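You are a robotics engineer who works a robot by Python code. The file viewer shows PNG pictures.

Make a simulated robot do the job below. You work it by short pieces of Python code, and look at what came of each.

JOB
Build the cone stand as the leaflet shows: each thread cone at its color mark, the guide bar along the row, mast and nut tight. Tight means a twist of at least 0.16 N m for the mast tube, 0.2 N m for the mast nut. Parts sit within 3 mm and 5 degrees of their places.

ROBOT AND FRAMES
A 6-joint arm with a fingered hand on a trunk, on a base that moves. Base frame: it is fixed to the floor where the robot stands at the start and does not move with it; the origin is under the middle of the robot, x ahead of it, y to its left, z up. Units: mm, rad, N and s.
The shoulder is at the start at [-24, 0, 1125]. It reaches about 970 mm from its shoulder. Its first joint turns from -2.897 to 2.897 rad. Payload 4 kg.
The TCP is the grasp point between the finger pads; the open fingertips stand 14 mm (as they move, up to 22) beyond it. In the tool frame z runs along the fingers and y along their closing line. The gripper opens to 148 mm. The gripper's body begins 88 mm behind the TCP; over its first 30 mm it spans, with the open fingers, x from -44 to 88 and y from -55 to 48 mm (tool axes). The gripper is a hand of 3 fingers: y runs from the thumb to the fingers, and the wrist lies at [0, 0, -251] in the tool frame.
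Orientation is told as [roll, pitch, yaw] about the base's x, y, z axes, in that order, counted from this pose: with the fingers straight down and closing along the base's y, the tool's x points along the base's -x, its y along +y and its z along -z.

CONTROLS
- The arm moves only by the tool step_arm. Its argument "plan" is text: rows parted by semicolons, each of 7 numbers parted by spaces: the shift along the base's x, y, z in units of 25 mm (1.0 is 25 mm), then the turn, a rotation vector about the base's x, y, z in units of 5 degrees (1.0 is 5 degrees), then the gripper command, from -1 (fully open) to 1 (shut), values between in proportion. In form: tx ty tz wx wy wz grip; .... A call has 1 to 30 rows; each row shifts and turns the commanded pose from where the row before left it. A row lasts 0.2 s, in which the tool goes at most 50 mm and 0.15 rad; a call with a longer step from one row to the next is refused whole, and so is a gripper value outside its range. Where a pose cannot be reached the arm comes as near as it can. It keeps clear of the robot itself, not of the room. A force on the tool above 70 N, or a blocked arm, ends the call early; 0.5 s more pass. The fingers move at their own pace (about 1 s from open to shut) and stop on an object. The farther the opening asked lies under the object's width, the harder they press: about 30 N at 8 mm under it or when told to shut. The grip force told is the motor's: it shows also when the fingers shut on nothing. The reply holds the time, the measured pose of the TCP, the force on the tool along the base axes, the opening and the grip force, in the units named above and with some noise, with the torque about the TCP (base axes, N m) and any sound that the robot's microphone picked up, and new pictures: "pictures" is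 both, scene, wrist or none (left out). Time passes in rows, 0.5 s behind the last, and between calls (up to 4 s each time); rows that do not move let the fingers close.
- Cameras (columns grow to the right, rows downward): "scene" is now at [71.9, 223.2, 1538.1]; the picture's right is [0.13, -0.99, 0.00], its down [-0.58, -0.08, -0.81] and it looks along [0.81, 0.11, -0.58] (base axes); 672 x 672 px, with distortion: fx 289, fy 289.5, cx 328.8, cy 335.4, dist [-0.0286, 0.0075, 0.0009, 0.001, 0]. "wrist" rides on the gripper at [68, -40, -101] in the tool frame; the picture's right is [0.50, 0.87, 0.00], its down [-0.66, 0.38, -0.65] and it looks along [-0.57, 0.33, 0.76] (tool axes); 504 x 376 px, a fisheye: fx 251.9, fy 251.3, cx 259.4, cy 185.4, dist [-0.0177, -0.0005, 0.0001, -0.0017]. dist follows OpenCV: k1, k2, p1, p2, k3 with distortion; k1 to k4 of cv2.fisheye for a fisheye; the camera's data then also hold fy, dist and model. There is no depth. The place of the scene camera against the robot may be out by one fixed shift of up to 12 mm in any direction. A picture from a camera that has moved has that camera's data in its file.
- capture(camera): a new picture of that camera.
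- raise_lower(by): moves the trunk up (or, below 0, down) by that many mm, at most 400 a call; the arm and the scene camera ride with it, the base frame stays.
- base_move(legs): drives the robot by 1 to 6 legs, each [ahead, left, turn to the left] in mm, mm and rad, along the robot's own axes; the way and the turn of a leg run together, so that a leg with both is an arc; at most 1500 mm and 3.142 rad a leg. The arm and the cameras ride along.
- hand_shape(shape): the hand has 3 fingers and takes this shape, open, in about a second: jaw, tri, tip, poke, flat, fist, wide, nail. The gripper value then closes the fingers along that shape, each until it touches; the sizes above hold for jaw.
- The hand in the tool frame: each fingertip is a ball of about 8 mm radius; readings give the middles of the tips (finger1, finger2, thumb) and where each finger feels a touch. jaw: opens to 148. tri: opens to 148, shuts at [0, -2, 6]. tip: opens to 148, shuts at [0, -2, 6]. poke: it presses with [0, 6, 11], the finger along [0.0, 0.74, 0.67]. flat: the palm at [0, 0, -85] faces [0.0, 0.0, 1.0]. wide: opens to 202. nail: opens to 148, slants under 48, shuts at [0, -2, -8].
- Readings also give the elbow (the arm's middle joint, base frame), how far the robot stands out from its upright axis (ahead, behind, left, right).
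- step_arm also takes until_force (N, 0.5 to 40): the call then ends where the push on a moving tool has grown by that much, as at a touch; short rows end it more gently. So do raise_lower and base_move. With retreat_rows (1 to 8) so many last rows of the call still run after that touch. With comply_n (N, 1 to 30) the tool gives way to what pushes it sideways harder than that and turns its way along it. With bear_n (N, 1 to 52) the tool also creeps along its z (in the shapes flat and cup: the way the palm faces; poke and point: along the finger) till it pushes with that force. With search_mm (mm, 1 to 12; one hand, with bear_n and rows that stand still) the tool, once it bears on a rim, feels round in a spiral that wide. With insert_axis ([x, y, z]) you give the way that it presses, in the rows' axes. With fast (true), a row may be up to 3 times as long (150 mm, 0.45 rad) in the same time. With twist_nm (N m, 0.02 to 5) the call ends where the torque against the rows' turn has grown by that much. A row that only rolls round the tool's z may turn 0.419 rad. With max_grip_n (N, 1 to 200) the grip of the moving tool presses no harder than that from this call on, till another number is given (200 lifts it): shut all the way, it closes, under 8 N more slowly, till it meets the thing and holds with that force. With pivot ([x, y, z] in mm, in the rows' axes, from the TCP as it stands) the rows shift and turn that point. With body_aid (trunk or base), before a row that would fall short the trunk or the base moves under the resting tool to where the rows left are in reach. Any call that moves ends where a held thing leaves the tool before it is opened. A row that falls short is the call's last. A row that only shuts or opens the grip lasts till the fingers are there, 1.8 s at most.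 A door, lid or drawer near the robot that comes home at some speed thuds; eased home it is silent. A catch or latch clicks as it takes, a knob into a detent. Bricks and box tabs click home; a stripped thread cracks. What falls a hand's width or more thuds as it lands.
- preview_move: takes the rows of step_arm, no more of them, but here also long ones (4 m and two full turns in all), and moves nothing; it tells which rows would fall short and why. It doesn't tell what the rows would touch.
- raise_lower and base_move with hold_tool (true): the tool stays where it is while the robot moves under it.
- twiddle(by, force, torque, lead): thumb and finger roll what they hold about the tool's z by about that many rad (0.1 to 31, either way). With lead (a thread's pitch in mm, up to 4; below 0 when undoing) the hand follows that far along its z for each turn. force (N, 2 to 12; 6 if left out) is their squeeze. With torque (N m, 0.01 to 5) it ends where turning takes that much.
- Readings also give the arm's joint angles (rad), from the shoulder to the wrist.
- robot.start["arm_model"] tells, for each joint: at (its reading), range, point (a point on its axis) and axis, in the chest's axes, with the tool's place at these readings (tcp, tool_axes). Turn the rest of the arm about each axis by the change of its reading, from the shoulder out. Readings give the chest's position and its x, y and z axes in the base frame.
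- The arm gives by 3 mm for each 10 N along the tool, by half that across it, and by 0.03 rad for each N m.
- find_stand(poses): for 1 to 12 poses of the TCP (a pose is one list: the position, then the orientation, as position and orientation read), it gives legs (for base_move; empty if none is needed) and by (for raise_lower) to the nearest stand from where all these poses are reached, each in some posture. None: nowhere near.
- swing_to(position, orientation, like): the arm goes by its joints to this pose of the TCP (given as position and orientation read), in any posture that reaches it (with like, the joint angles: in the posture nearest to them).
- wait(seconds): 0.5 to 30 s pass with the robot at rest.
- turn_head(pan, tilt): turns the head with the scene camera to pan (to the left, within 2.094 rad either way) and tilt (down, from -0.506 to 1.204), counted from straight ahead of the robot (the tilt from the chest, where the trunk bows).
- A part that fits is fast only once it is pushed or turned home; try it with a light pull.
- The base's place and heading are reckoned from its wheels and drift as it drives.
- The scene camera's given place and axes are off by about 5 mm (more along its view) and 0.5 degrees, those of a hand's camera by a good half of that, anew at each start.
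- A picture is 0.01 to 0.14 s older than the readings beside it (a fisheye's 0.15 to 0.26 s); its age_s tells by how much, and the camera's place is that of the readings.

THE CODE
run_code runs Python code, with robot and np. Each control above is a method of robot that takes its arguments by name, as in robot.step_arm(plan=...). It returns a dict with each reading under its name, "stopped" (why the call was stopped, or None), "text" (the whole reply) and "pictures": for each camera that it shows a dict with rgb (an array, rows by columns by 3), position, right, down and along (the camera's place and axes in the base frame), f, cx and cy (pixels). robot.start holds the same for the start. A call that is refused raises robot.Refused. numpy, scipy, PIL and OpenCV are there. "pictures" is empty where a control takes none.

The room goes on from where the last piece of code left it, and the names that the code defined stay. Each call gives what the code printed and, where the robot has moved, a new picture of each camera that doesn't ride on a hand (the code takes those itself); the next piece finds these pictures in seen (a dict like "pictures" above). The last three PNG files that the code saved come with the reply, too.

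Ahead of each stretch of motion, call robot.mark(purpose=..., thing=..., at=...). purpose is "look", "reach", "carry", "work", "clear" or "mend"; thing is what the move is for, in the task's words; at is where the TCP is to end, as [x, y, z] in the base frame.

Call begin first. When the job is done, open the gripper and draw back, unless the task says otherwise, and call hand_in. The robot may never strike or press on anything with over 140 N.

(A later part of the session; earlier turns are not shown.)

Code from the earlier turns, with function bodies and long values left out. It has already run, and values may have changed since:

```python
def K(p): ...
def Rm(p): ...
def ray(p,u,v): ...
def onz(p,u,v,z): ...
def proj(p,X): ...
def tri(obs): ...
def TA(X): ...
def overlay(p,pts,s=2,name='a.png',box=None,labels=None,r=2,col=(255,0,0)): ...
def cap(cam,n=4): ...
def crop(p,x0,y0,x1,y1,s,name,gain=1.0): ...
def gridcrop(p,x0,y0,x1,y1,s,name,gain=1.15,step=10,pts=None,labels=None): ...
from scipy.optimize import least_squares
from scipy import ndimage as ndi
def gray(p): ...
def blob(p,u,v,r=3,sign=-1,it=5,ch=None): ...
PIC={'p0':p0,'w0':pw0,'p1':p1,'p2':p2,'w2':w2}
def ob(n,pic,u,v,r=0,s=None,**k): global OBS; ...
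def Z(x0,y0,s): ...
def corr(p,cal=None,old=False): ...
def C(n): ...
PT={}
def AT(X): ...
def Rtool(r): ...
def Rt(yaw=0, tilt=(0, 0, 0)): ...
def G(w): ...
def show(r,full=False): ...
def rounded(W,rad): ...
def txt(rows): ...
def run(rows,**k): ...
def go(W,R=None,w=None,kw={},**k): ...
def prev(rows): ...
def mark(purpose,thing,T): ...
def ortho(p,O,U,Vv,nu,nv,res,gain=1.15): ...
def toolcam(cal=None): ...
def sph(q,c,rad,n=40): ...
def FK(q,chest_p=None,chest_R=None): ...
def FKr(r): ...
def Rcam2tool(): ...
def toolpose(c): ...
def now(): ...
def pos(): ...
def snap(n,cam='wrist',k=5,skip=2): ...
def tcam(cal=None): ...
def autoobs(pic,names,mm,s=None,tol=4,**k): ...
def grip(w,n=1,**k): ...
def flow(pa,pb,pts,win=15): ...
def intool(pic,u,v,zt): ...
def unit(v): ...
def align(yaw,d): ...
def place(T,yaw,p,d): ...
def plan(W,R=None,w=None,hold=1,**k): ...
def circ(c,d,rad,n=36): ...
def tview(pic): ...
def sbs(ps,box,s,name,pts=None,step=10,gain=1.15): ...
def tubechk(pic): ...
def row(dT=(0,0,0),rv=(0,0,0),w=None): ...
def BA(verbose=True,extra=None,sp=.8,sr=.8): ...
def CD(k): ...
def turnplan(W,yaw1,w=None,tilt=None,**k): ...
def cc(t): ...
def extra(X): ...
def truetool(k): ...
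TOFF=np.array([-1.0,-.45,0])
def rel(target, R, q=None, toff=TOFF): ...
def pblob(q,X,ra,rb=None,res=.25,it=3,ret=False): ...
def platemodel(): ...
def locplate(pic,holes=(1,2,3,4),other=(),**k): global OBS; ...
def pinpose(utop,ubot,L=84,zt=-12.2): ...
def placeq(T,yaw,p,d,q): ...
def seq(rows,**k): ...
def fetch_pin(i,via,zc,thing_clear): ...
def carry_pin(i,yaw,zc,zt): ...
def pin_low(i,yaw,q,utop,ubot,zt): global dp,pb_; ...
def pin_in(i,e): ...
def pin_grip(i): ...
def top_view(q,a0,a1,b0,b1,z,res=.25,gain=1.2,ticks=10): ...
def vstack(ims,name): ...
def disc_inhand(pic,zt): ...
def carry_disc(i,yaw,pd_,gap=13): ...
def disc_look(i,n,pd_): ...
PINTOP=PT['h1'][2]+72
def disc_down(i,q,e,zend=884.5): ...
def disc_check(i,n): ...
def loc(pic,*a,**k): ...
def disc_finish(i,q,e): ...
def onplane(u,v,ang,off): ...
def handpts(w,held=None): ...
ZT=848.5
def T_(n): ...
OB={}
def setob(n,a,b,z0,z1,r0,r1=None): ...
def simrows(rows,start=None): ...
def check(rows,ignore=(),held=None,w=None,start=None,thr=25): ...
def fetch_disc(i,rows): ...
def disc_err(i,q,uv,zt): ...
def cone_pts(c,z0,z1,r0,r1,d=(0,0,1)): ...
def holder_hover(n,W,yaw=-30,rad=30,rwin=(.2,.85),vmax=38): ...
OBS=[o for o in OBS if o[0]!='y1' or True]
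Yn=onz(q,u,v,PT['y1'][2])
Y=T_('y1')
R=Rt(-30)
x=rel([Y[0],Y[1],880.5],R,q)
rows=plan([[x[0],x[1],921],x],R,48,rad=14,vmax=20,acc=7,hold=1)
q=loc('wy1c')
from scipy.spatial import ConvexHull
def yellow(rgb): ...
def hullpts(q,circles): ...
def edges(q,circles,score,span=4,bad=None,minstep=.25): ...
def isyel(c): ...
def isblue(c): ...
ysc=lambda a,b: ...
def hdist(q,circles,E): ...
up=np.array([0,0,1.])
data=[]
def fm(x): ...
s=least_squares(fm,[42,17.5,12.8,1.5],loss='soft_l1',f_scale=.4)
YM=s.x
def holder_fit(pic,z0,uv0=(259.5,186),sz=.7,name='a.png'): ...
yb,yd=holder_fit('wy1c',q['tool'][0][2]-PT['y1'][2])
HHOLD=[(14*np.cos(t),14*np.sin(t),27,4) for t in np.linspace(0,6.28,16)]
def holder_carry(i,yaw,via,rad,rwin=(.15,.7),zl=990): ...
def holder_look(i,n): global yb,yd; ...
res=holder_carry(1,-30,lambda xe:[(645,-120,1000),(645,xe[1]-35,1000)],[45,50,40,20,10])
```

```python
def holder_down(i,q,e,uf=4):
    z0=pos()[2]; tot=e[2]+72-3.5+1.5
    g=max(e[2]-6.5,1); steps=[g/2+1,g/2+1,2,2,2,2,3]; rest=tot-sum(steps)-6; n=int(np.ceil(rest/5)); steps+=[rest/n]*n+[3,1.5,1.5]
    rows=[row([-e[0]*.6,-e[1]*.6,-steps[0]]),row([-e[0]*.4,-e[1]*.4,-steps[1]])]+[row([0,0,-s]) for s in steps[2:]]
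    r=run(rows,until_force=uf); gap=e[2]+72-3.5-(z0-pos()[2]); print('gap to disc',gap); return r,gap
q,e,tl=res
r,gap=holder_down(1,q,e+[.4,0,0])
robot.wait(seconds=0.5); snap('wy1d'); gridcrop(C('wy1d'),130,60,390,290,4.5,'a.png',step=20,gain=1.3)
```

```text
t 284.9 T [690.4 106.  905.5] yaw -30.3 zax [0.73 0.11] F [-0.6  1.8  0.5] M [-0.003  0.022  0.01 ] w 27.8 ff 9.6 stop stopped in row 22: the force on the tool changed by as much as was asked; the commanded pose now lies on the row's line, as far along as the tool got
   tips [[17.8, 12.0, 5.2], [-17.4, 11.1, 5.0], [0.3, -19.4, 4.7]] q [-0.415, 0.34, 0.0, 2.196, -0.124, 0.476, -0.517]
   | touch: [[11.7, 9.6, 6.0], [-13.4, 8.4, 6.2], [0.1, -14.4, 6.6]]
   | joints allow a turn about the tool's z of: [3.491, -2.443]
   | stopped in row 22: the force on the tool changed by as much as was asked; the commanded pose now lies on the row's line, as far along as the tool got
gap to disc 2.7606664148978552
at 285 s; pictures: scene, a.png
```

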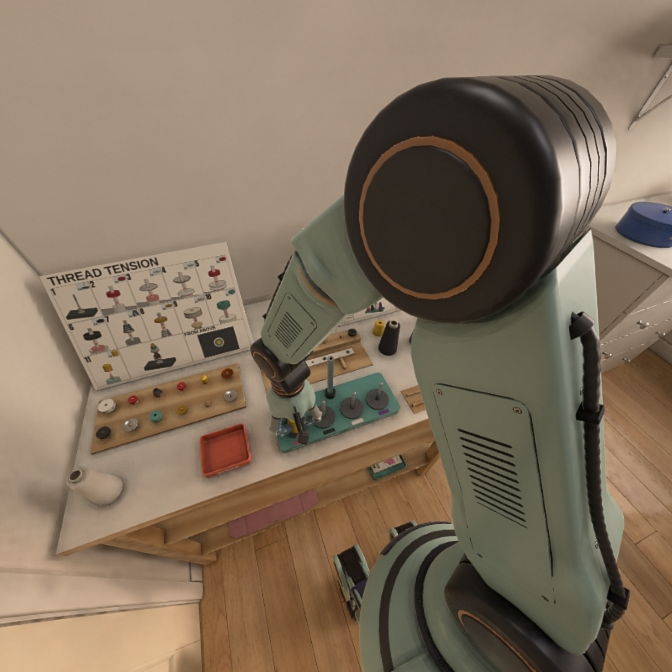

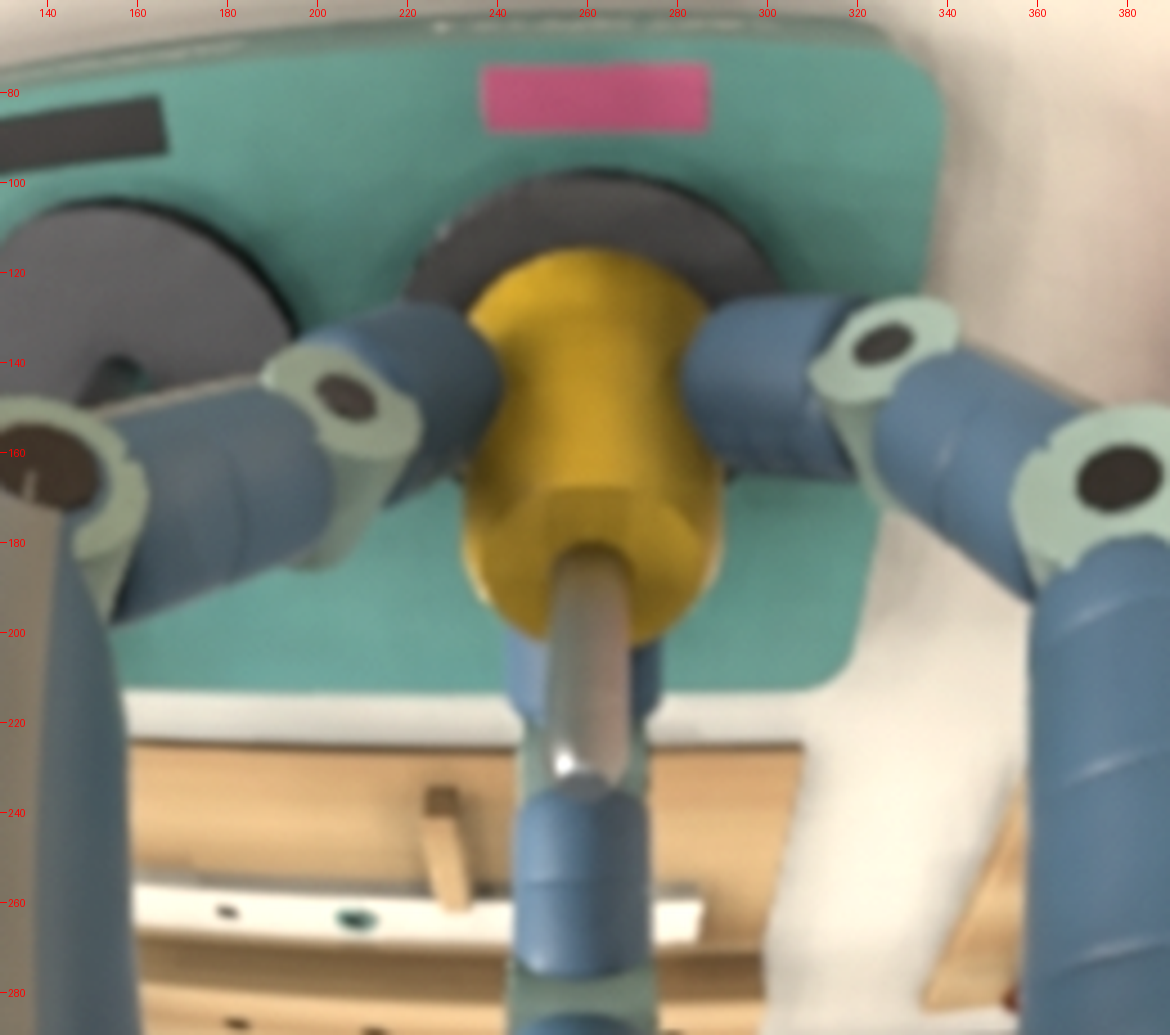

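```python
z0=pos()[2]; r=run([row([0,0,-1.2])]*7,until_force=8); print(z0-pos()[2])
robot.wait(seconds=0.5); snap('wy1e'); sbs([C('wy1d'),C('wy1e')],(210,65,310,245),5,'a.png',gain=1.3)
print(flow(PIC['wy1d'],PIC['wy1e'],[(238,88),(286,88),(260,98),(260,115),(260,180),(258,233),(208,263)]))
```

```text
t 286.9 T [690.6 105.9 905.2] yaw -30.3 zax [0.73 0.11] F [0.  0.7 1.8] M [0.028 0.022 0.01 ] w 28.2 ff 9.9 stop stopped in row 5: the force on the tool changed by as much as was asked; the commanded pose now lies on the row's line, as far along as the tool got
   tips [[17.8, 12.0, 5.2], [-17.4, 11.1, 5.0], [0.3, -19.4, 4.7]] q [-0.415, 0.342, 0.0, 2.194, -0.124, 0.478, -0.518]
   | touch: [[13.0, 9.5, 5.3], [-13.1, 8.8, 6.5], [1.0, -14.4, 4.1]]
   | joints allow a turn about the tool's z of: [3.491, -2.443]
   | stopped in row 5: the force on the tool changed by as much as was asked; the commanded pose now lies on the row's line, as far along as the tool got
0.3296393867963161
[[-0.21188354 -0.29276276]
 [ 0.08135986 -0.35346985]
 [-0.54711914 -0.13456726]
 [-0.13464355  0.03511047]
 [-0.23669434  0.30708313]
 [ 0.09606934  0.33576965]
 [-0.09625244  0.23620605]]
at 287 s; pictures: scene, a.png
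```

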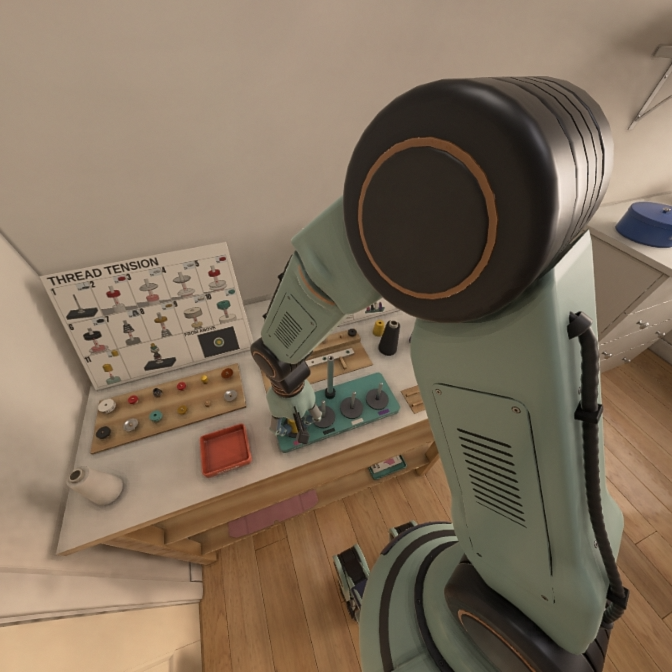

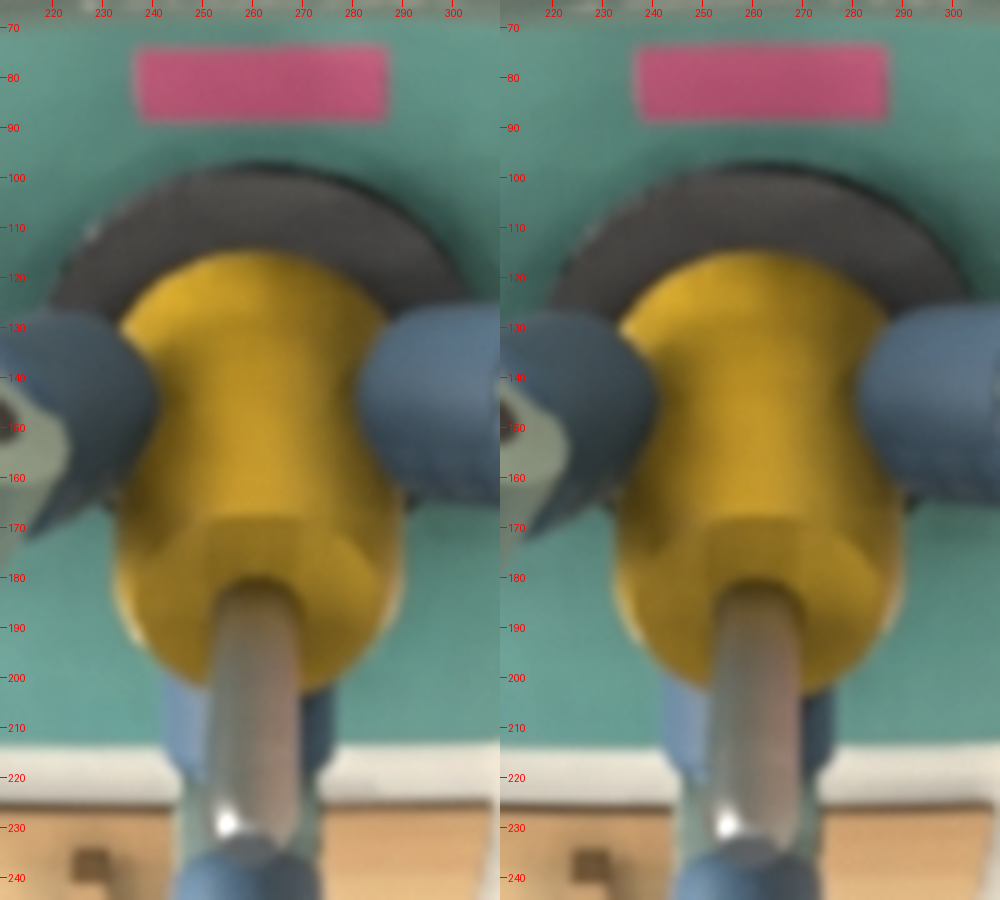

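```python
def holder_release(i):
    P0=pos(); mark('clear','cone holder %d'%i,[P0[0],P0[1],975]); run([row(w=46)]); setob('ys%d'%i,*T_('h%d'%i)[:2],872,915,17.5,13)
def holder_fetch(n,W,rad,yaw=-30,rwin=(.2,.85),zg=881,zh=913):
    global yb,yd
    Y=T_(n); R=Rt(yaw); x=TA(AT([Y[0],Y[1],zh])-R@TOFF); P0=pos()
    rows=plan(W(P0,x)+[x],R,50,rad=rad,rwin=rwin,gwin=(.3,.8),vmax=38,acc=9,hold=2)
    if check(rows+[row([0,0,(zg-zh)/3],w=50)]*3,(n,))<5: print('not run'); return False
    mark('reach','cone holder',[Y[0],Y[1],zg]); run(rows); pic='w'+n+'a'
    snap(pic); autoobs(pic,[n],7.5,s=.35,tol=7); q=loc(pic)
    gridcrop(q,0,0,504,376,2,'c.png',step=20,pts=[PT[k] for k in(n,'black','purple','pink')]+cone_pts(PT[n],ZT,PT[n][2],17.5,12))
    if q.get('nolm'): return False
    u,v=[o for o in OBS if o[0]==n and o[1]==pic][0][2:4]; Y=TA(onz(q,u,v,PT[n][2]))
    x=rel([Y[0],Y[1],zg],R,q); run(plan([x],R,48,vmax=16,acc=6,hold=1)); r=grip(14,2,max_grip_n=10)
    if not 24<r['grip_width']<32: return False
    snap('w'+n+'b'); yb,yd=holder_fit('w'+n+'b',-10); del OB[n]; return True
def holder_look(i,n):
    global yb,yd
    snap(n); q=locplate(n,()); yb,yd=holder_fit(n,-9.5,sz=.45)
    xt,Rt_=q['tool']; S=PT['h%d'%i].copy(); S[2]=PINTOP; e=TA(xt+Rt_@yb-S); tl=np.degrees(TA(Rt_@yd)[:2]); print('holder-pin',e.round(2),'lean',tl.round(1))
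    gridcrop(q,120,30,400,230,3.5,'b.png',pts=circ(PT['h%d'%i]+[0,0,3.5],[0,0,1],28)+circ(PT['h%d'%i]+[0,0,3.5],[0,0,1],4,10)+[PT['m%d'%k] for k in(1,2,3,4)],gain=1.2)
    return q,e,tl
holder_release(1)
ok=holder_fetch('y4',lambda P0,x:[[P0[0],P0[1],1050],[x[0],x[1],1050]],[60,60],zg=882)
if ok: res=holder_carry(2,-30,lambda xe:[(700,-150,1010),(640,-50,1005),(640,xe[1]-5,1000)],[35,50,30,20,10],zl=1015)
```

```text
t 288.7 T [690.7 104.3 904. ] yaw -30.3 zax [0.73 0.11] F [-0.3 -0.2 -0.2] M [0.025 0.013 0.   ] w 46.7 ff 0.0 stop None
   tips [[27.2, 15.9, 5.7], [-27.0, 16.4, 6.0], [-0.2, -31.6, 5.4]] q [-0.414, 0.344, 0.0, 2.194, -0.126, 0.476, -0.517]
   | mean force: [-0.73, 0.04, 0.91]
   | joints allow a turn about the tool's z of: [3.491, -2.443]
clear {'ys1': (6.6, 'f1', 0), 'black': (9.0, 'cam', 25), 's1': (17.2, 'f1', 0), 'mast': (17.3, 'th', 8), 's2': (19.9, 'th', 0)}
t 293.3 T [ 907.9 -215.7  913.3] yaw -29.8 zax [-0.15 -0.38] F [-0.1 -0.7 -0.6] M [ 0.003 -0.022  0.02 ] w 47.8 ff 0.1 stop None
   tips [[29.9, 16.4, 5.5], [-27.7, 15.7, 5.3], [0.3, -33.4, 5.7]] q [0.278, 0.726, 0.0, 1.367, 0.037, 0.922, -1.347]
   | mean force: [0.16, -0.2, -0.04]
   | joints allow a turn about the tool's z of: [4.363, -1.571]
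wy4a y4(0.9,0.6)
loc wy4a [-0.3  -0.49 -0.13] [-0.1  0.1 -0.1] cost 0.1 1
t 294.7 T [ 909.7 -217.7  880.5] yaw -29.9 zax [-0.07  0.11] F [-0.7 -0.1 -0.2] M [-0.01   0.003  0.02 ] w 46.3 ff 0.1 stop None
   tips [[28.2, 15.9, 6.6], [-27.7, 15.7, 5.3], [-0.6, -32.1, 6.2]] q [0.279, 0.778, 0.0, 1.37, 0.051, 0.867, -1.358]
   | joints allow a turn about the tool's z of: [4.363, -1.571]
t 295.9 T [ 909.9 -217.6  880.3] yaw -29.9 zax [-0.07  0.11] F [-0.4 -0.1 -0.6] M [0.019 0.026 0.01 ] w 26.2 ff 10.3 stop None
   tips [[17.8, 9.5, 6.0], [-18.9, 10.8, 5.6], [-0.7, -19.5, 5.1]] q [0.279, 0.778, 0.0, 1.37, 0.051, 0.867, -1.358]
   | mean force: [0.06, -0.03, -0.03]
   | touch: [[12.9, 7.5, 5.9], [-14.0, 8.7, 6.2], [-0.4, -13.8, 6.8]]
   | joints allow a turn about the tool's z of: [4.363, -1.571]
hole px 261.3 179.9 top [ 2.4 -0.6 -9.9] tilt [-22.7   9.6] n 35 rms 0.29
clear {'s2': (5.4, 'held', 21), 'black': (10.7, 'cam', 0), 'mast': (12.0, 'f2', 17)}
clear {'mast': (-16.5, 'body', 28), 's3': (10.0, 'th', 28), 'black': (10.7, 'cam', 0), 's1': (14.9, 'f1', 28), 'ys1': (19.1, 'f1', 28), 'collar': (19.3, 'f2', 28)}
not run
at 296 s; pictures: scene, c.png, a.png
```

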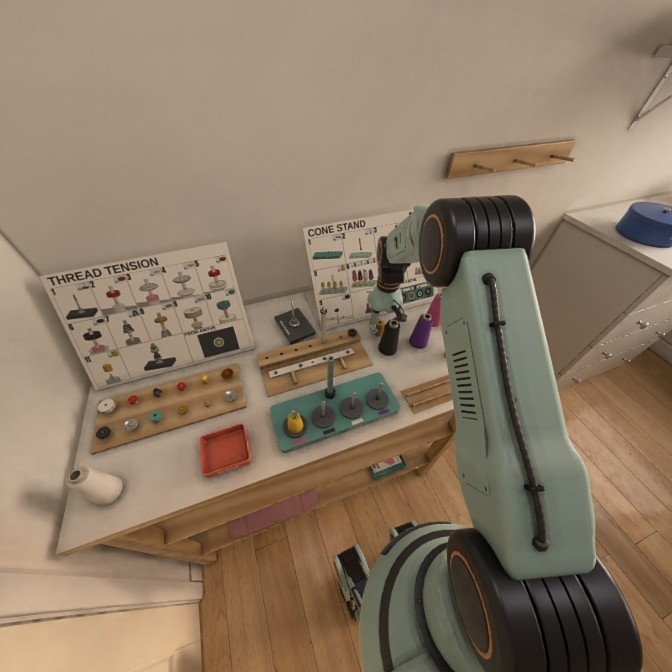

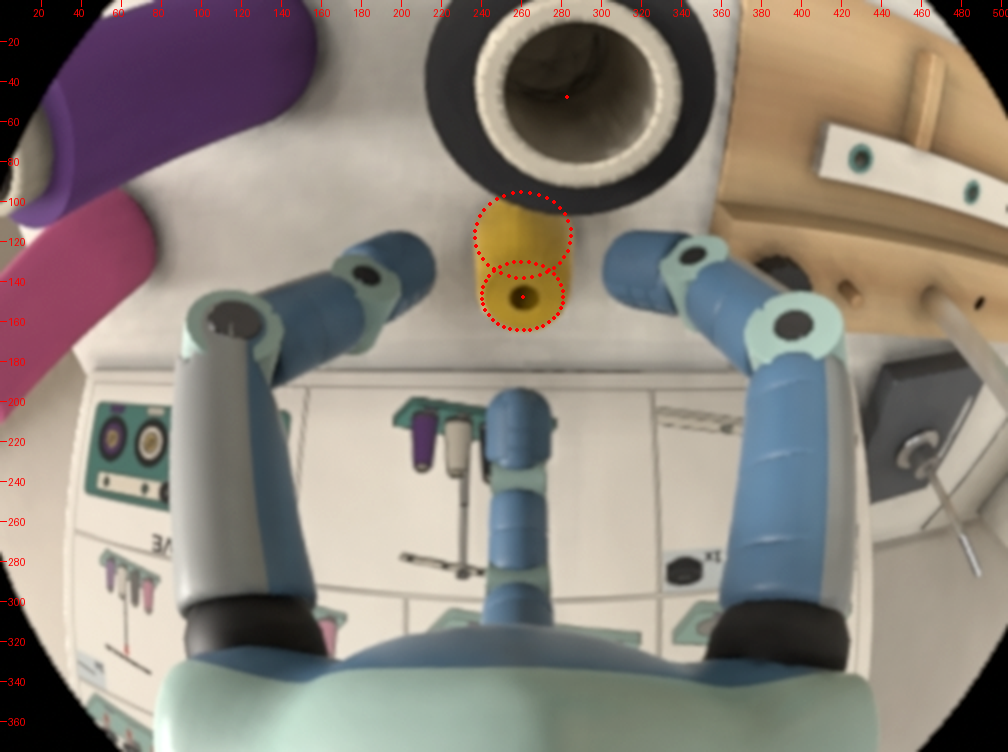

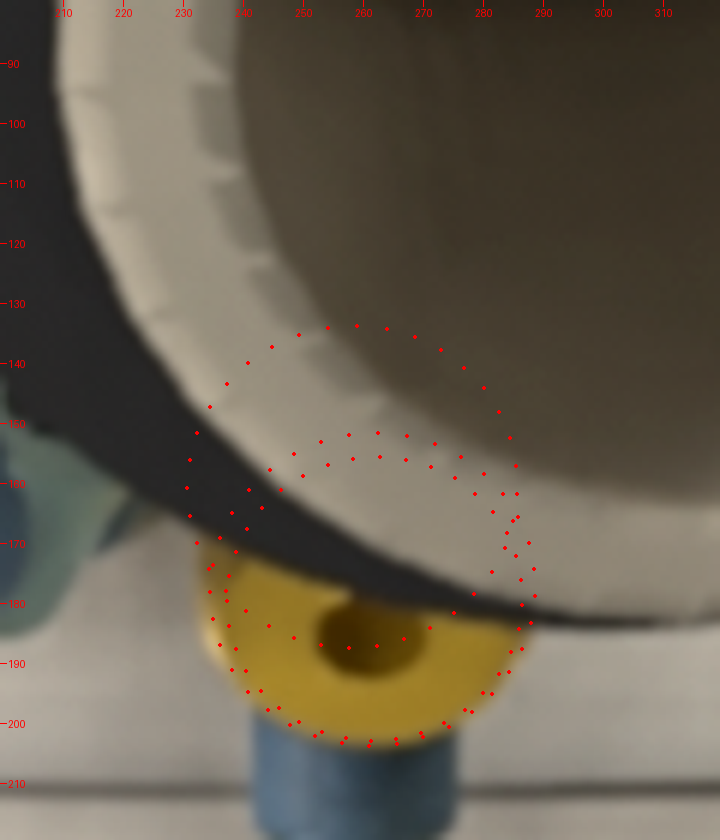

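```python
yb,yd=np.array([0,0,32.]),np.array([0,0,1.])
res=holder_carry(2,-30,lambda xe:[(700,-150,1010),(640,-50,1005),(640,xe[1]-5,1000)],[35,50,30,20,10],zl=1015)
```

```text
clear {'black': (10.8, 'cam', 0), 's2': (12.0, 'held', 21), 'mast': (14.7, 'f2', 19)}
clear {'black': (10.8, 'cam', 0), 'mast': (11.6, 'body', 27), 'ys1': (17.5, 'f1', 28), 's1': (19.2, 'f1', 28), 's3': (20.2, 'th', 28)}
t 300.4 T [690.1  39.4 978.3] yaw -30.1 zax [-0.28 -0.03] F [ 0.4 -1.1 -0.7] M [-0.025 -0.013  0.02 ] w 25.6 ff 9.8 stop None
   tips [[17.7, 10.7, 5.0], [-18.9, 10.8, 5.6], [-0.7, -19.5, 5.1]] q [-0.253, 0.133, 0.0, 2.215, -0.052, 0.67, -0.75]
   | mean force: [-0.02, 0.51, -0.6]
   | touch: [[12.6, 8.4, 5.8], [-13.9, 8.8, 5.5], [-0.9, -12.7, 5.3]]
   | joints allow a turn about the tool's z of: [3.665, -2.269]
wy2h m1(-0.4,0.8) m2(-0.1,0.6) m3(-0.6,0.0)
loc wy2h [ 0.48 -0.48 -0.84] [-0.1 -0.1  0.3] cost 1.6 3
hole px 261.1 186.1 top [  0.3   0.4 -11.8] tilt [-0.3 -0.1] n 92 rms 0.63
holder-pin [-1.11  2.66  7.34] lean [-0.1 -0.3]
at 300 s; pictures: scene, a.png, b.png
```

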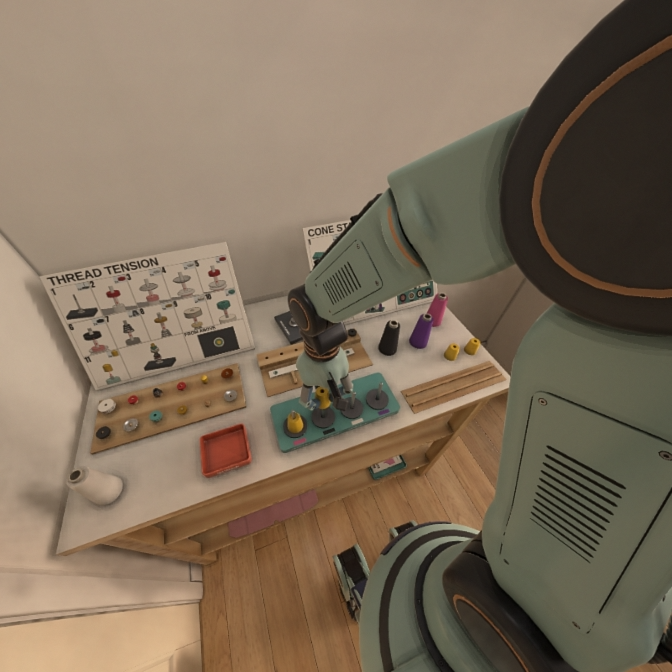

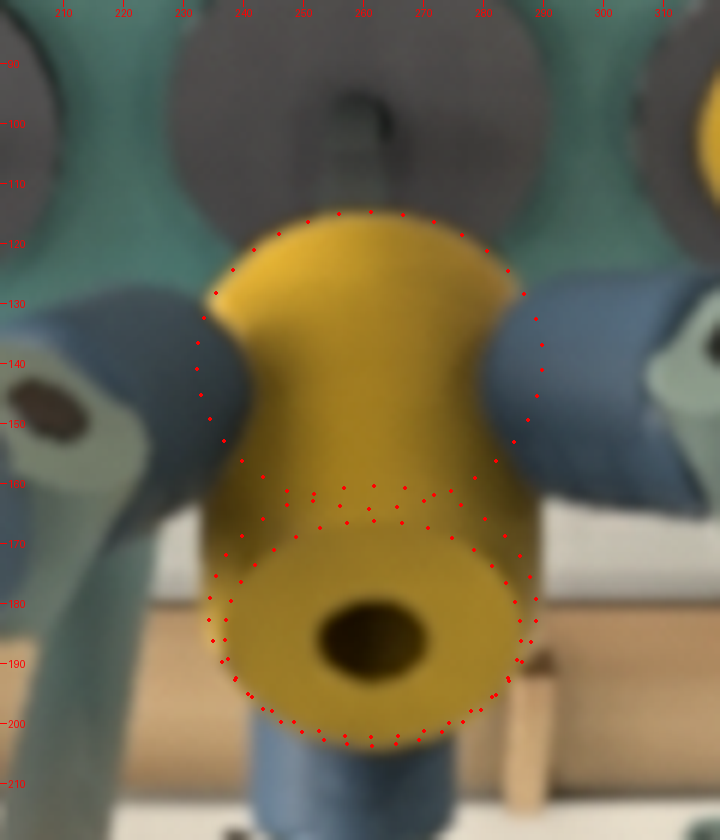

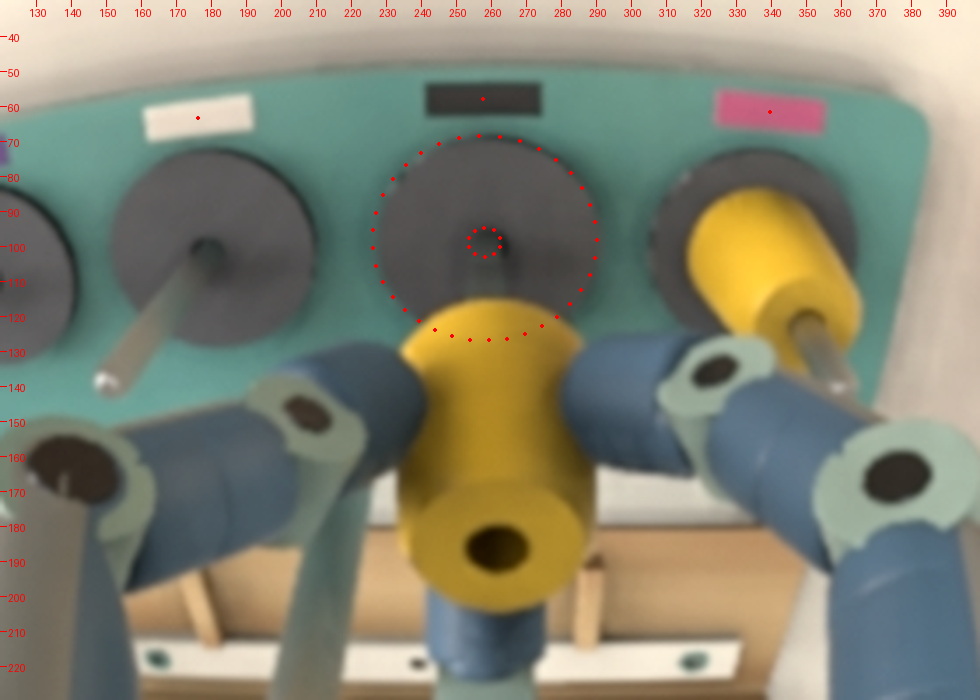

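```python
def holder_down(i,q,e,uf=5):
    z0=pos()[2]; tot=e[2]+72-3.5+2
    steps=[.8,1.2,1.5,2,2,2,2,3]; rest=tot-sum(steps)-9; n=int(np.ceil(rest/5)); steps+=[rest/n]*n+[3,2,2,2]
    rows=[row([-e[0]*.6,-e[1]*.6,-steps[0]]),row([-e[0]*.4,-e[1]*.4,-steps[1]])]+[row([0,0,-s]) for s in steps[2:]]
    r=run(rows,until_force=uf); gap=e[2]+72-3.5-(z0-pos()[2]); print('gap to disc',gap)
    snap('wyd%d'%i); gridcrop(C('wyd%d'%i),190,60,330,250,3.5,'d.png',step=20,gain=1.3)
    return bool(r['stopped']) and gap<4.2
q,e,tl=res
done=holder_down(2,q,e+[.4,0,0]); print(done)
if done:
    holder_release(2)
    ok=holder_fetch('y2',lambda P0,x:[[P0[0],P0[1],980],[638,P0[1]-8,980],[645,-130,975],[x[0],x[1],970]],[18,28,50,45])
    if ok: res=holder_carry(3,33,lambda xe:[(660,-150,1000),(650,xe[1]-20,1000)],[45,50,25,15,10],zl=985)
```

```text
t 305.7 T [689.9  34.9 905. ] yaw -30.1 zax [-0.18  0.04] F [0.3 0.  2.7] M [ 0.051 -0.006  0.01 ] w 25.5 ff 10.2 stop stopped in row 23: the force on the tool changed by as much as was asked; the commanded pose now lies on the row's line, as far along as the tool got
   tips [[17.7, 10.7, 5.0], [-18.9, 10.8, 5.6], [0.4, -17.8, 5.6]] q [-0.237, 0.302, 0.0, 2.258, -0.068, 0.456, -0.745]
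   | touch: [[12.8, 9.2, 5.7], [-14.7, 10.3, 6.2], [-1.5, -13.3, 6.0]]
   | joints allow a turn about the tool's z of: [3.665, -2.269]
   | stopped in row 23: the force on the tool changed by as much as was asked; the commanded pose now lies on the row's line, as far along as the tool got
gap to disc 2.4165044237795428
True
t 307.0 T [691.5  35.9 905.5] yaw -30.1 zax [-0.28 -0.03] F [0.  0.4 1.1] M [-0.019 -0.026 -0.03 ] w 47.1 ff 0.0 stop None
   tips [[26.9, 15.1, 6.6], [-26.7, 15.6, 6.5], [0.6, -30.9, 5.0]] q [-0.236, 0.305, 0.0, 2.257, -0.068, 0.456, -0.747]
   | mean force: [0.02, 0.17, 0.96]
   | joints allow a turn about the tool's z of: [3.665, -2.269]
clear {'ys2': (4.8, 'f1', 0), 'mast': (8.5, 'body', 0), 'y3': (13.7, 'th', 24), 's2': (15.3, 'f1', 2), 'ys1': (16.0, 'f1', 0), 's3': (17.2, 'th', 0), 's1': (18.9, 'f1', 0), 'collar': (20.6, 'f2', 0), 's4': (22.8, 'f2', 8)}
not run
at 307 s; pictures: scene, d.png
```

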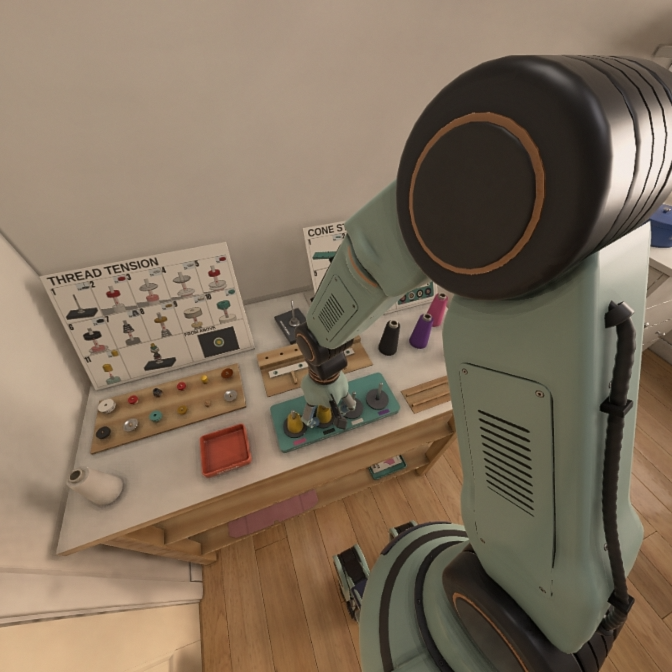

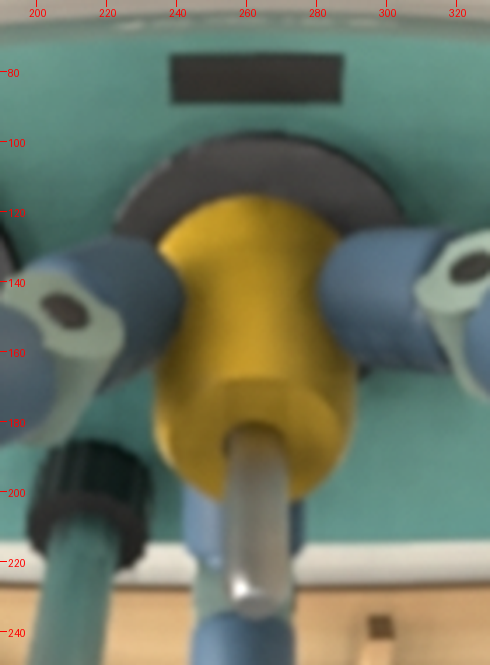

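```python
def holder_fetch(n,W,rad,yaw=-30,rwin=(.2,.85),zg=881,zh=913):
    global yb,yd
    Y=T_(n); R=Rt(yaw); x=TA(AT([Y[0],Y[1],zh])-R@TOFF); P0=pos()
    rows=plan(W(P0,x)+[x],R,50,rad=rad,rwin=rwin,gwin=(.3,.8),vmax=38,acc=9,hold=2)
    if check(rows+[row([0,0,(zg-zh)/3],w=50)]*3,(n,))<3: print('not run'); return False
    mark('reach','cone holder',[Y[0],Y[1],zg]); run(rows); pic='w'+n+'a'
    snap(pic); autoobs(pic,[n],7.5,s=.35,tol=7); q=loc(pic)
    gridcrop(q,0,0,504,376,2,'c.png',step=20,pts=[PT[k] for k in(n,'black','purple','pink')]+cone_pts(PT[n],ZT,PT[n][2],17.5,12))
    if q.get('nolm'): return False
    u,v=[o for o in OBS if o[0]==n and o[1]==pic][0][2:4]; Y=TA(onz(q,u,v,PT[n][2]))
    x=rel([Y[0],Y[1],zg],R,q); run(plan([x],R,48,vmax=16,acc=6,hold=1)); r=grip(14,2,max_grip_n=10)
    if not 23<r['grip_width']<32: return False
    yb,yd=np.array([0,0,31.]),np.array([0,0,1.]); del OB[n]; return True
res=None
ok=holder_fetch('y2',lambda P0,x:[[P0[0],P0[1],980],[638,P0[1]-8,980],[645,-130,975],[x[0],x[1],970]],[18,28,50,45])
if ok: res=holder_carry(3,33,lambda xe:[(660,-150,1000),(650,xe[1]-20,1000)],[45,50,25,15,10],zl=985)
```

```text
clear {'ys2': (4.8, 'f1', 0), 'mast': (8.5, 'body', 0), 'y3': (13.7, 'th', 24), 's2': (15.3, 'f1', 2), 'ys1': (16.0, 'f1', 0), 's3': (17.2, 'th', 0), 's1': (18.9, 'f1', 0), 'collar': (20.6, 'f2', 0), 's4': (22.8, 'f2', 8)}
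t 311.5 T [ 756.  -369.9  910.1] yaw -30.1 zax [ 0.13 -0.01] F [-1.5 -0.8 -0.7] M [ 0.013 -0.025  0.01 ] w 49.8 ff 0.0 stop None
   tips [[29.0, 17.5, 4.9], [-27.6, 16.6, 6.2], [0.4, -33.7, 6.0]] q [0.648, 0.592, 0.0, 1.688, 0.117, 0.756, -1.772]
   | mean force: [0.14, -0.32, 0.04]
   | joints allow a turn about the tool's z of: [4.712, -1.222]
wy2a y2(0.2,-1.2)
loc wy2a [ 0.6  -0.13  0.26] [-0.  -0.2 -0. ] cost 0.2 1
t 312.9 T [ 757.5 -370.6  880. ] yaw -30.1 zax [ 0.13 -0.01] F [-0.1 -0.7  1.3] M [ 0.048 -0.015 -0.02 ] w 49.0 ff 0.1 stop None
   tips [[28.6, 16.3, 6.2], [-28.3, 16.1, 5.7], [0.4, -33.7, 6.0]] q [0.642, 0.651, 0.0, 1.686, 0.124, 0.7, -1.775]
   | joints allow a turn about the tool's z of: [4.712, -1.222]
t 314.0 T [ 757.5 -370.5  880.1] yaw -30.1 zax [ 0.13 -0.01] F [0.2 1.2 0. ] M [ 0.    0.   -0.02] w 27.7 ff 10.1 stop None
   tips [[17.6, 10.4, 5.6], [-16.2, 9.3, 6.3], [0.2, -22.2, 4.8]] q [0.642, 0.651, 0.0, 1.688, 0.124, 0.7, -1.775]
   | mean force: [0.06, 0.24, 0.48]
   | touch: [[14.0, 5.8, 5.5], [-11.1, 6.4, 5.5], [0.8, -16.3, 5.7]]
   | joints allow a turn about the tool's z of: [4.712, -1.222]
clear {'mast': (10.4, 'f2', 16), 's3': (11.2, 'held', 18), 'y3': (19.0, 'th', 0)}
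clear {'mast': (10.4, 'f2', 16), 'ys2': (16.0, 'f2', 25), 's2': (17.5, 'f2', 25), 'y3': (19.0, 'th', 0), 's4': (21.8, 'th', 25), 'collar': (24.7, 'f2', 25)}
t 317.9 T [693.3 -33.4 978.3] yaw 33.4 zax [ 0.09 -0.14] F [-0.6 -0.6 -0.4] M [0.003 0.01  0.01 ] w 27.6 ff 10.3 stop None
   tips [[17.6, 10.4, 5.6], [-16.2, 9.3, 6.3], [0.2, -22.2, 4.8]] q [-0.052, 0.108, 0.0, 2.243, -0.016, 0.656, -2.087]
   | mean force: [0.38, -0.19, -0.48]
   | touch: [[14.6, 6.3, 6.2], [-12.1, 6.9, 5.7], [0.7, -17.1, 5.5]]
   | joints allow a turn about the tool's z of: [5.061, -0.873]
wy3h m3(-1.2,0.2)
loc wy3h [ 1.06 -0.18 -0.04] [-0.1 -0.3 -0.1] cost 0.4 1
hole px 255.9 182.8 top [  0.6  -3.  -11.8] tilt [-0.2  1.2] n 81 rms 0.34
holder-pin [ 1.62 -2.84  8.04] lean [-0.3  0.9]
at 318 s; pictures: scene, c.png, a.png, b.png
```

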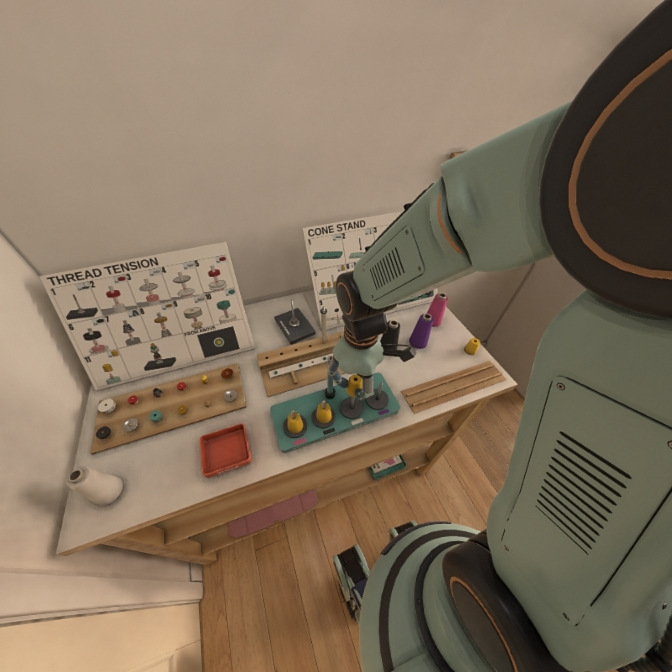

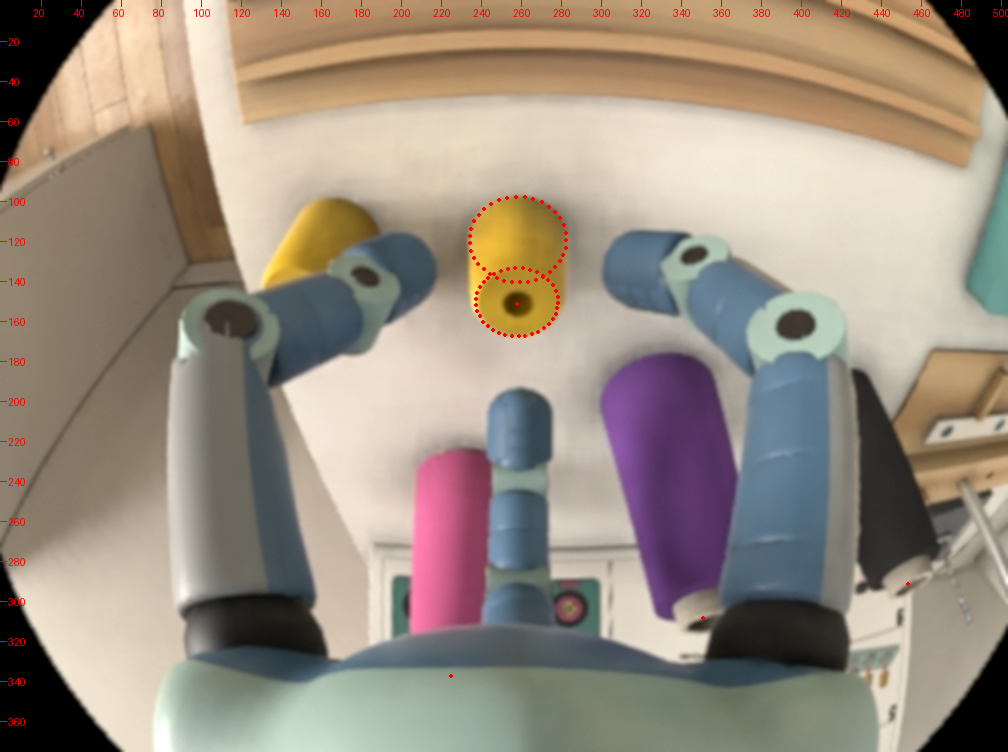

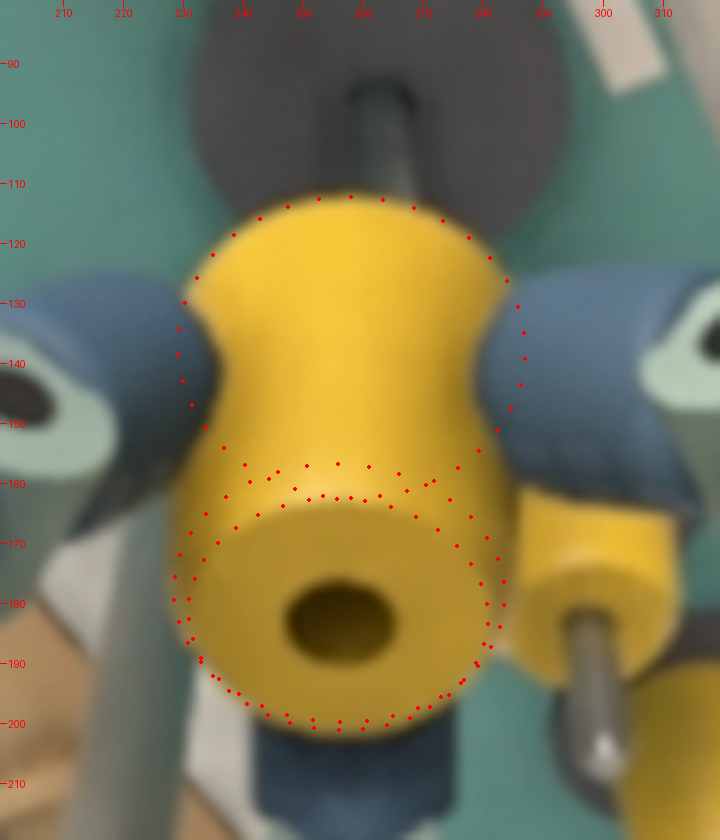

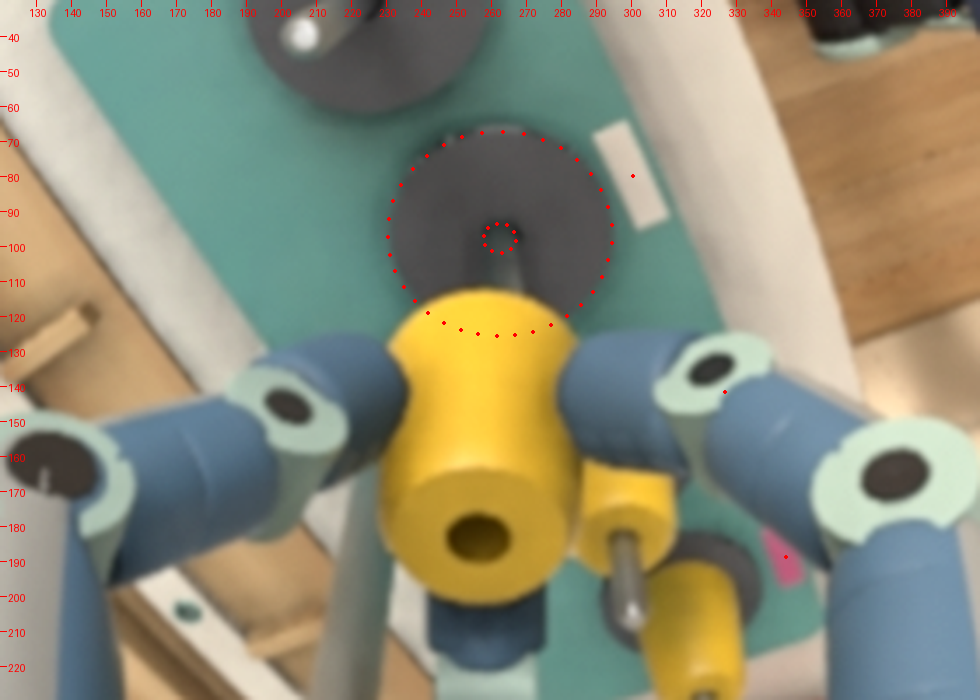

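```python
q,e,tl=res
done=holder_down(3,q,e+[.2,.35,0]); print(done); res=None
if done:
    holder_release(3)
    ok=holder_fetch('y3',lambda P0,x:[[P0[0],P0[1],982],[665,P0[1]-50,982],[x[0],x[1],970]],[18,28,45],rwin=(.3,.85))
    if ok: res=holder_carry(4,-30,lambda xe:[],[55,15],zl=990)
```

```text
t 323.3 T [690.7 -32.5 904.3] yaw 33.4 zax [ 0.09 -0.14] F [0.4 0.8 2.4] M [0.022 0.003 0.   ] w 27.6 ff 9.8 stop stopped in row 24: the force on the tool changed by as much as was asked; the commanded pose now lies on the row's line, as far along as the tool got
   tips [[18.2, 9.5, 5.8], [-16.2, 9.3, 6.3], [0.2, -22.2, 4.8]] q [-0.058, 0.283, 0.0, 2.292, -0.026, 0.433, -2.072]
   | touch: [[14.1, 6.0, 6.2], [-11.5, 6.7, 6.5], [0.0, -17.6, 6.0]]
   | joints allow a turn about the tool's z of: [5.061, -0.873]
   | stopped in row 24: the force on the tool changed by as much as was asked; the commanded pose now lies on the row's line, as far along as the tool got
gap to disc 3.1038413602146875
True
t 324.3 T [690.6 -32.5 903.8] yaw 33.4 zax [ 0.09 -0.14] F [0.8 0.2 0.6] M [-0.038  0.012 -0.01 ] w 47.8 ff 0.1 stop None
   tips [[27.1, 14.8, 6.2], [-26.7, 15.1, 6.0], [0.4, -31.3, 5.4]] q [-0.058, 0.284, 0.0, 2.293, -0.026, 0.431, -2.072]
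   | mean force: [0.17, -0.05, 0.79]
   | joints allow a turn about the tool's z of: [5.061, -0.873]
clear {'ys3': (4.7, 'th', 0), 'ys2': (10.9, 'f2', 0), 'mast': (12.9, 'body', 0), 's2': (13.8, 'f2', 0), 's3': (15.2, 'th', 0), 's4': (21.5, 'th', 0), 'collar': (23.2, 'f2', 0)}
t 328.6 T [ 755.3 -439.7  910.4] yaw -29.8 zax [ 0.01 -0.21] F [-0.2 -0.2 -0.9] M [-0.006  0.013  0.02 ] w 47.6 ff 0.1 stop None
   tips [[28.8, 16.0, 5.2], [-27.7, 15.7, 6.0], [0.3, -31.8, 5.8]] q [0.744, 0.693, 0.0, 1.501, 0.117, 0.852, -1.862]
   | mean force: [0.61, -0.04, -0.48]
   | joints allow a turn about the tool's z of: [4.887, -1.047]
wy3a y3(0.4,-0.1)
loc wy3a [ 0.03 -0.24  0.01] [-0. -0. -0.] cost 0.0 1
t 329.9 T [ 754.8 -438.7  879.2] yaw -29.8 zax [-0.04 -0.18] F [ 0.1  0.2 -0.1] M [ 0.022  0.003 -0.02 ] w 47.3 ff 0.1 stop None
   tips [[28.8, 16.0, 5.2], [-27.7, 15.7, 6.0], [0.3, -31.8, 5.8]] q [0.74, 0.744, 0.0, 1.508, 0.122, 0.792, -1.868]
   | joints allow a turn about the tool's z of: [4.887, -1.047]
t 331.2 T [ 754.7 -438.7  879.5] yaw -29.8 zax [-0.04 -0.31] F [-0.1 -0.4 -0.1] M [0.013 0.006 0.04 ] w 24.3 ff 9.9 stop None
   tips [[18.1, 10.8, 5.7], [-17.9, 10.7, 5.8], [0.8, -18.2, 6.4]] q [0.74, 0.744, 0.0, 1.51, 0.122, 0.791, -1.868]
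   | mean force: [-0.01, 0.22, -0.02]
   | touch: [[13.6, 9.2, 5.9], [-13.4, 8.4, 6.6], [0.7, -13.4, 6.2]]
   | joints allow a turn about the tool's z of: [4.887, -1.047]
clear {'s4': (11.2, 'held', 17)}
clear {'ys3': (17.1, 'f1', 24), 's3': (19.1, 'f1', 24)}
t 335.0 T [ 693.1 -102.1  980.6] yaw -30.1 zax [-0.06  0.23] F [-0.4 -0.6 -0.4] M [ 0.007 -0.044  0.03 ] w 24.8 ff 9.9 stop None
   tips [[18.1, 10.8, 5.7], [-17.9, 10.7, 5.8], [0.8, -18.2, 6.4]] q [0.148, 0.117, 0.0, 2.229, 0.04, 0.667, -1.222]
   | mean force: [-0.14, 0.3, -0.21]
   | touch: [[14.4, 9.2, 5.7], [-13.2, 8.3, 5.9], [0.4, -12.6, 6.7]]
   | joints allow a turn about the tool's z of: [4.189, -1.745]
wy4h m1(0.7,0.6) m2(0.9,0.7) m3(0.6,0.5)
loc wy4h [-0.56 -0.41 -0.23] [-0.2  0.2  0.3] cost 0.6 3
hole px 262.2 187.7 top [ -0.1   1.5 -11.9] tilt [ 0.3 -1. ] n 98 rms 0.63
holder-pin [1.54 2.11 8.07] lean [-0.9 -0.4]
at 335 s; pictures: scene, c.png, a.png, b.png
```

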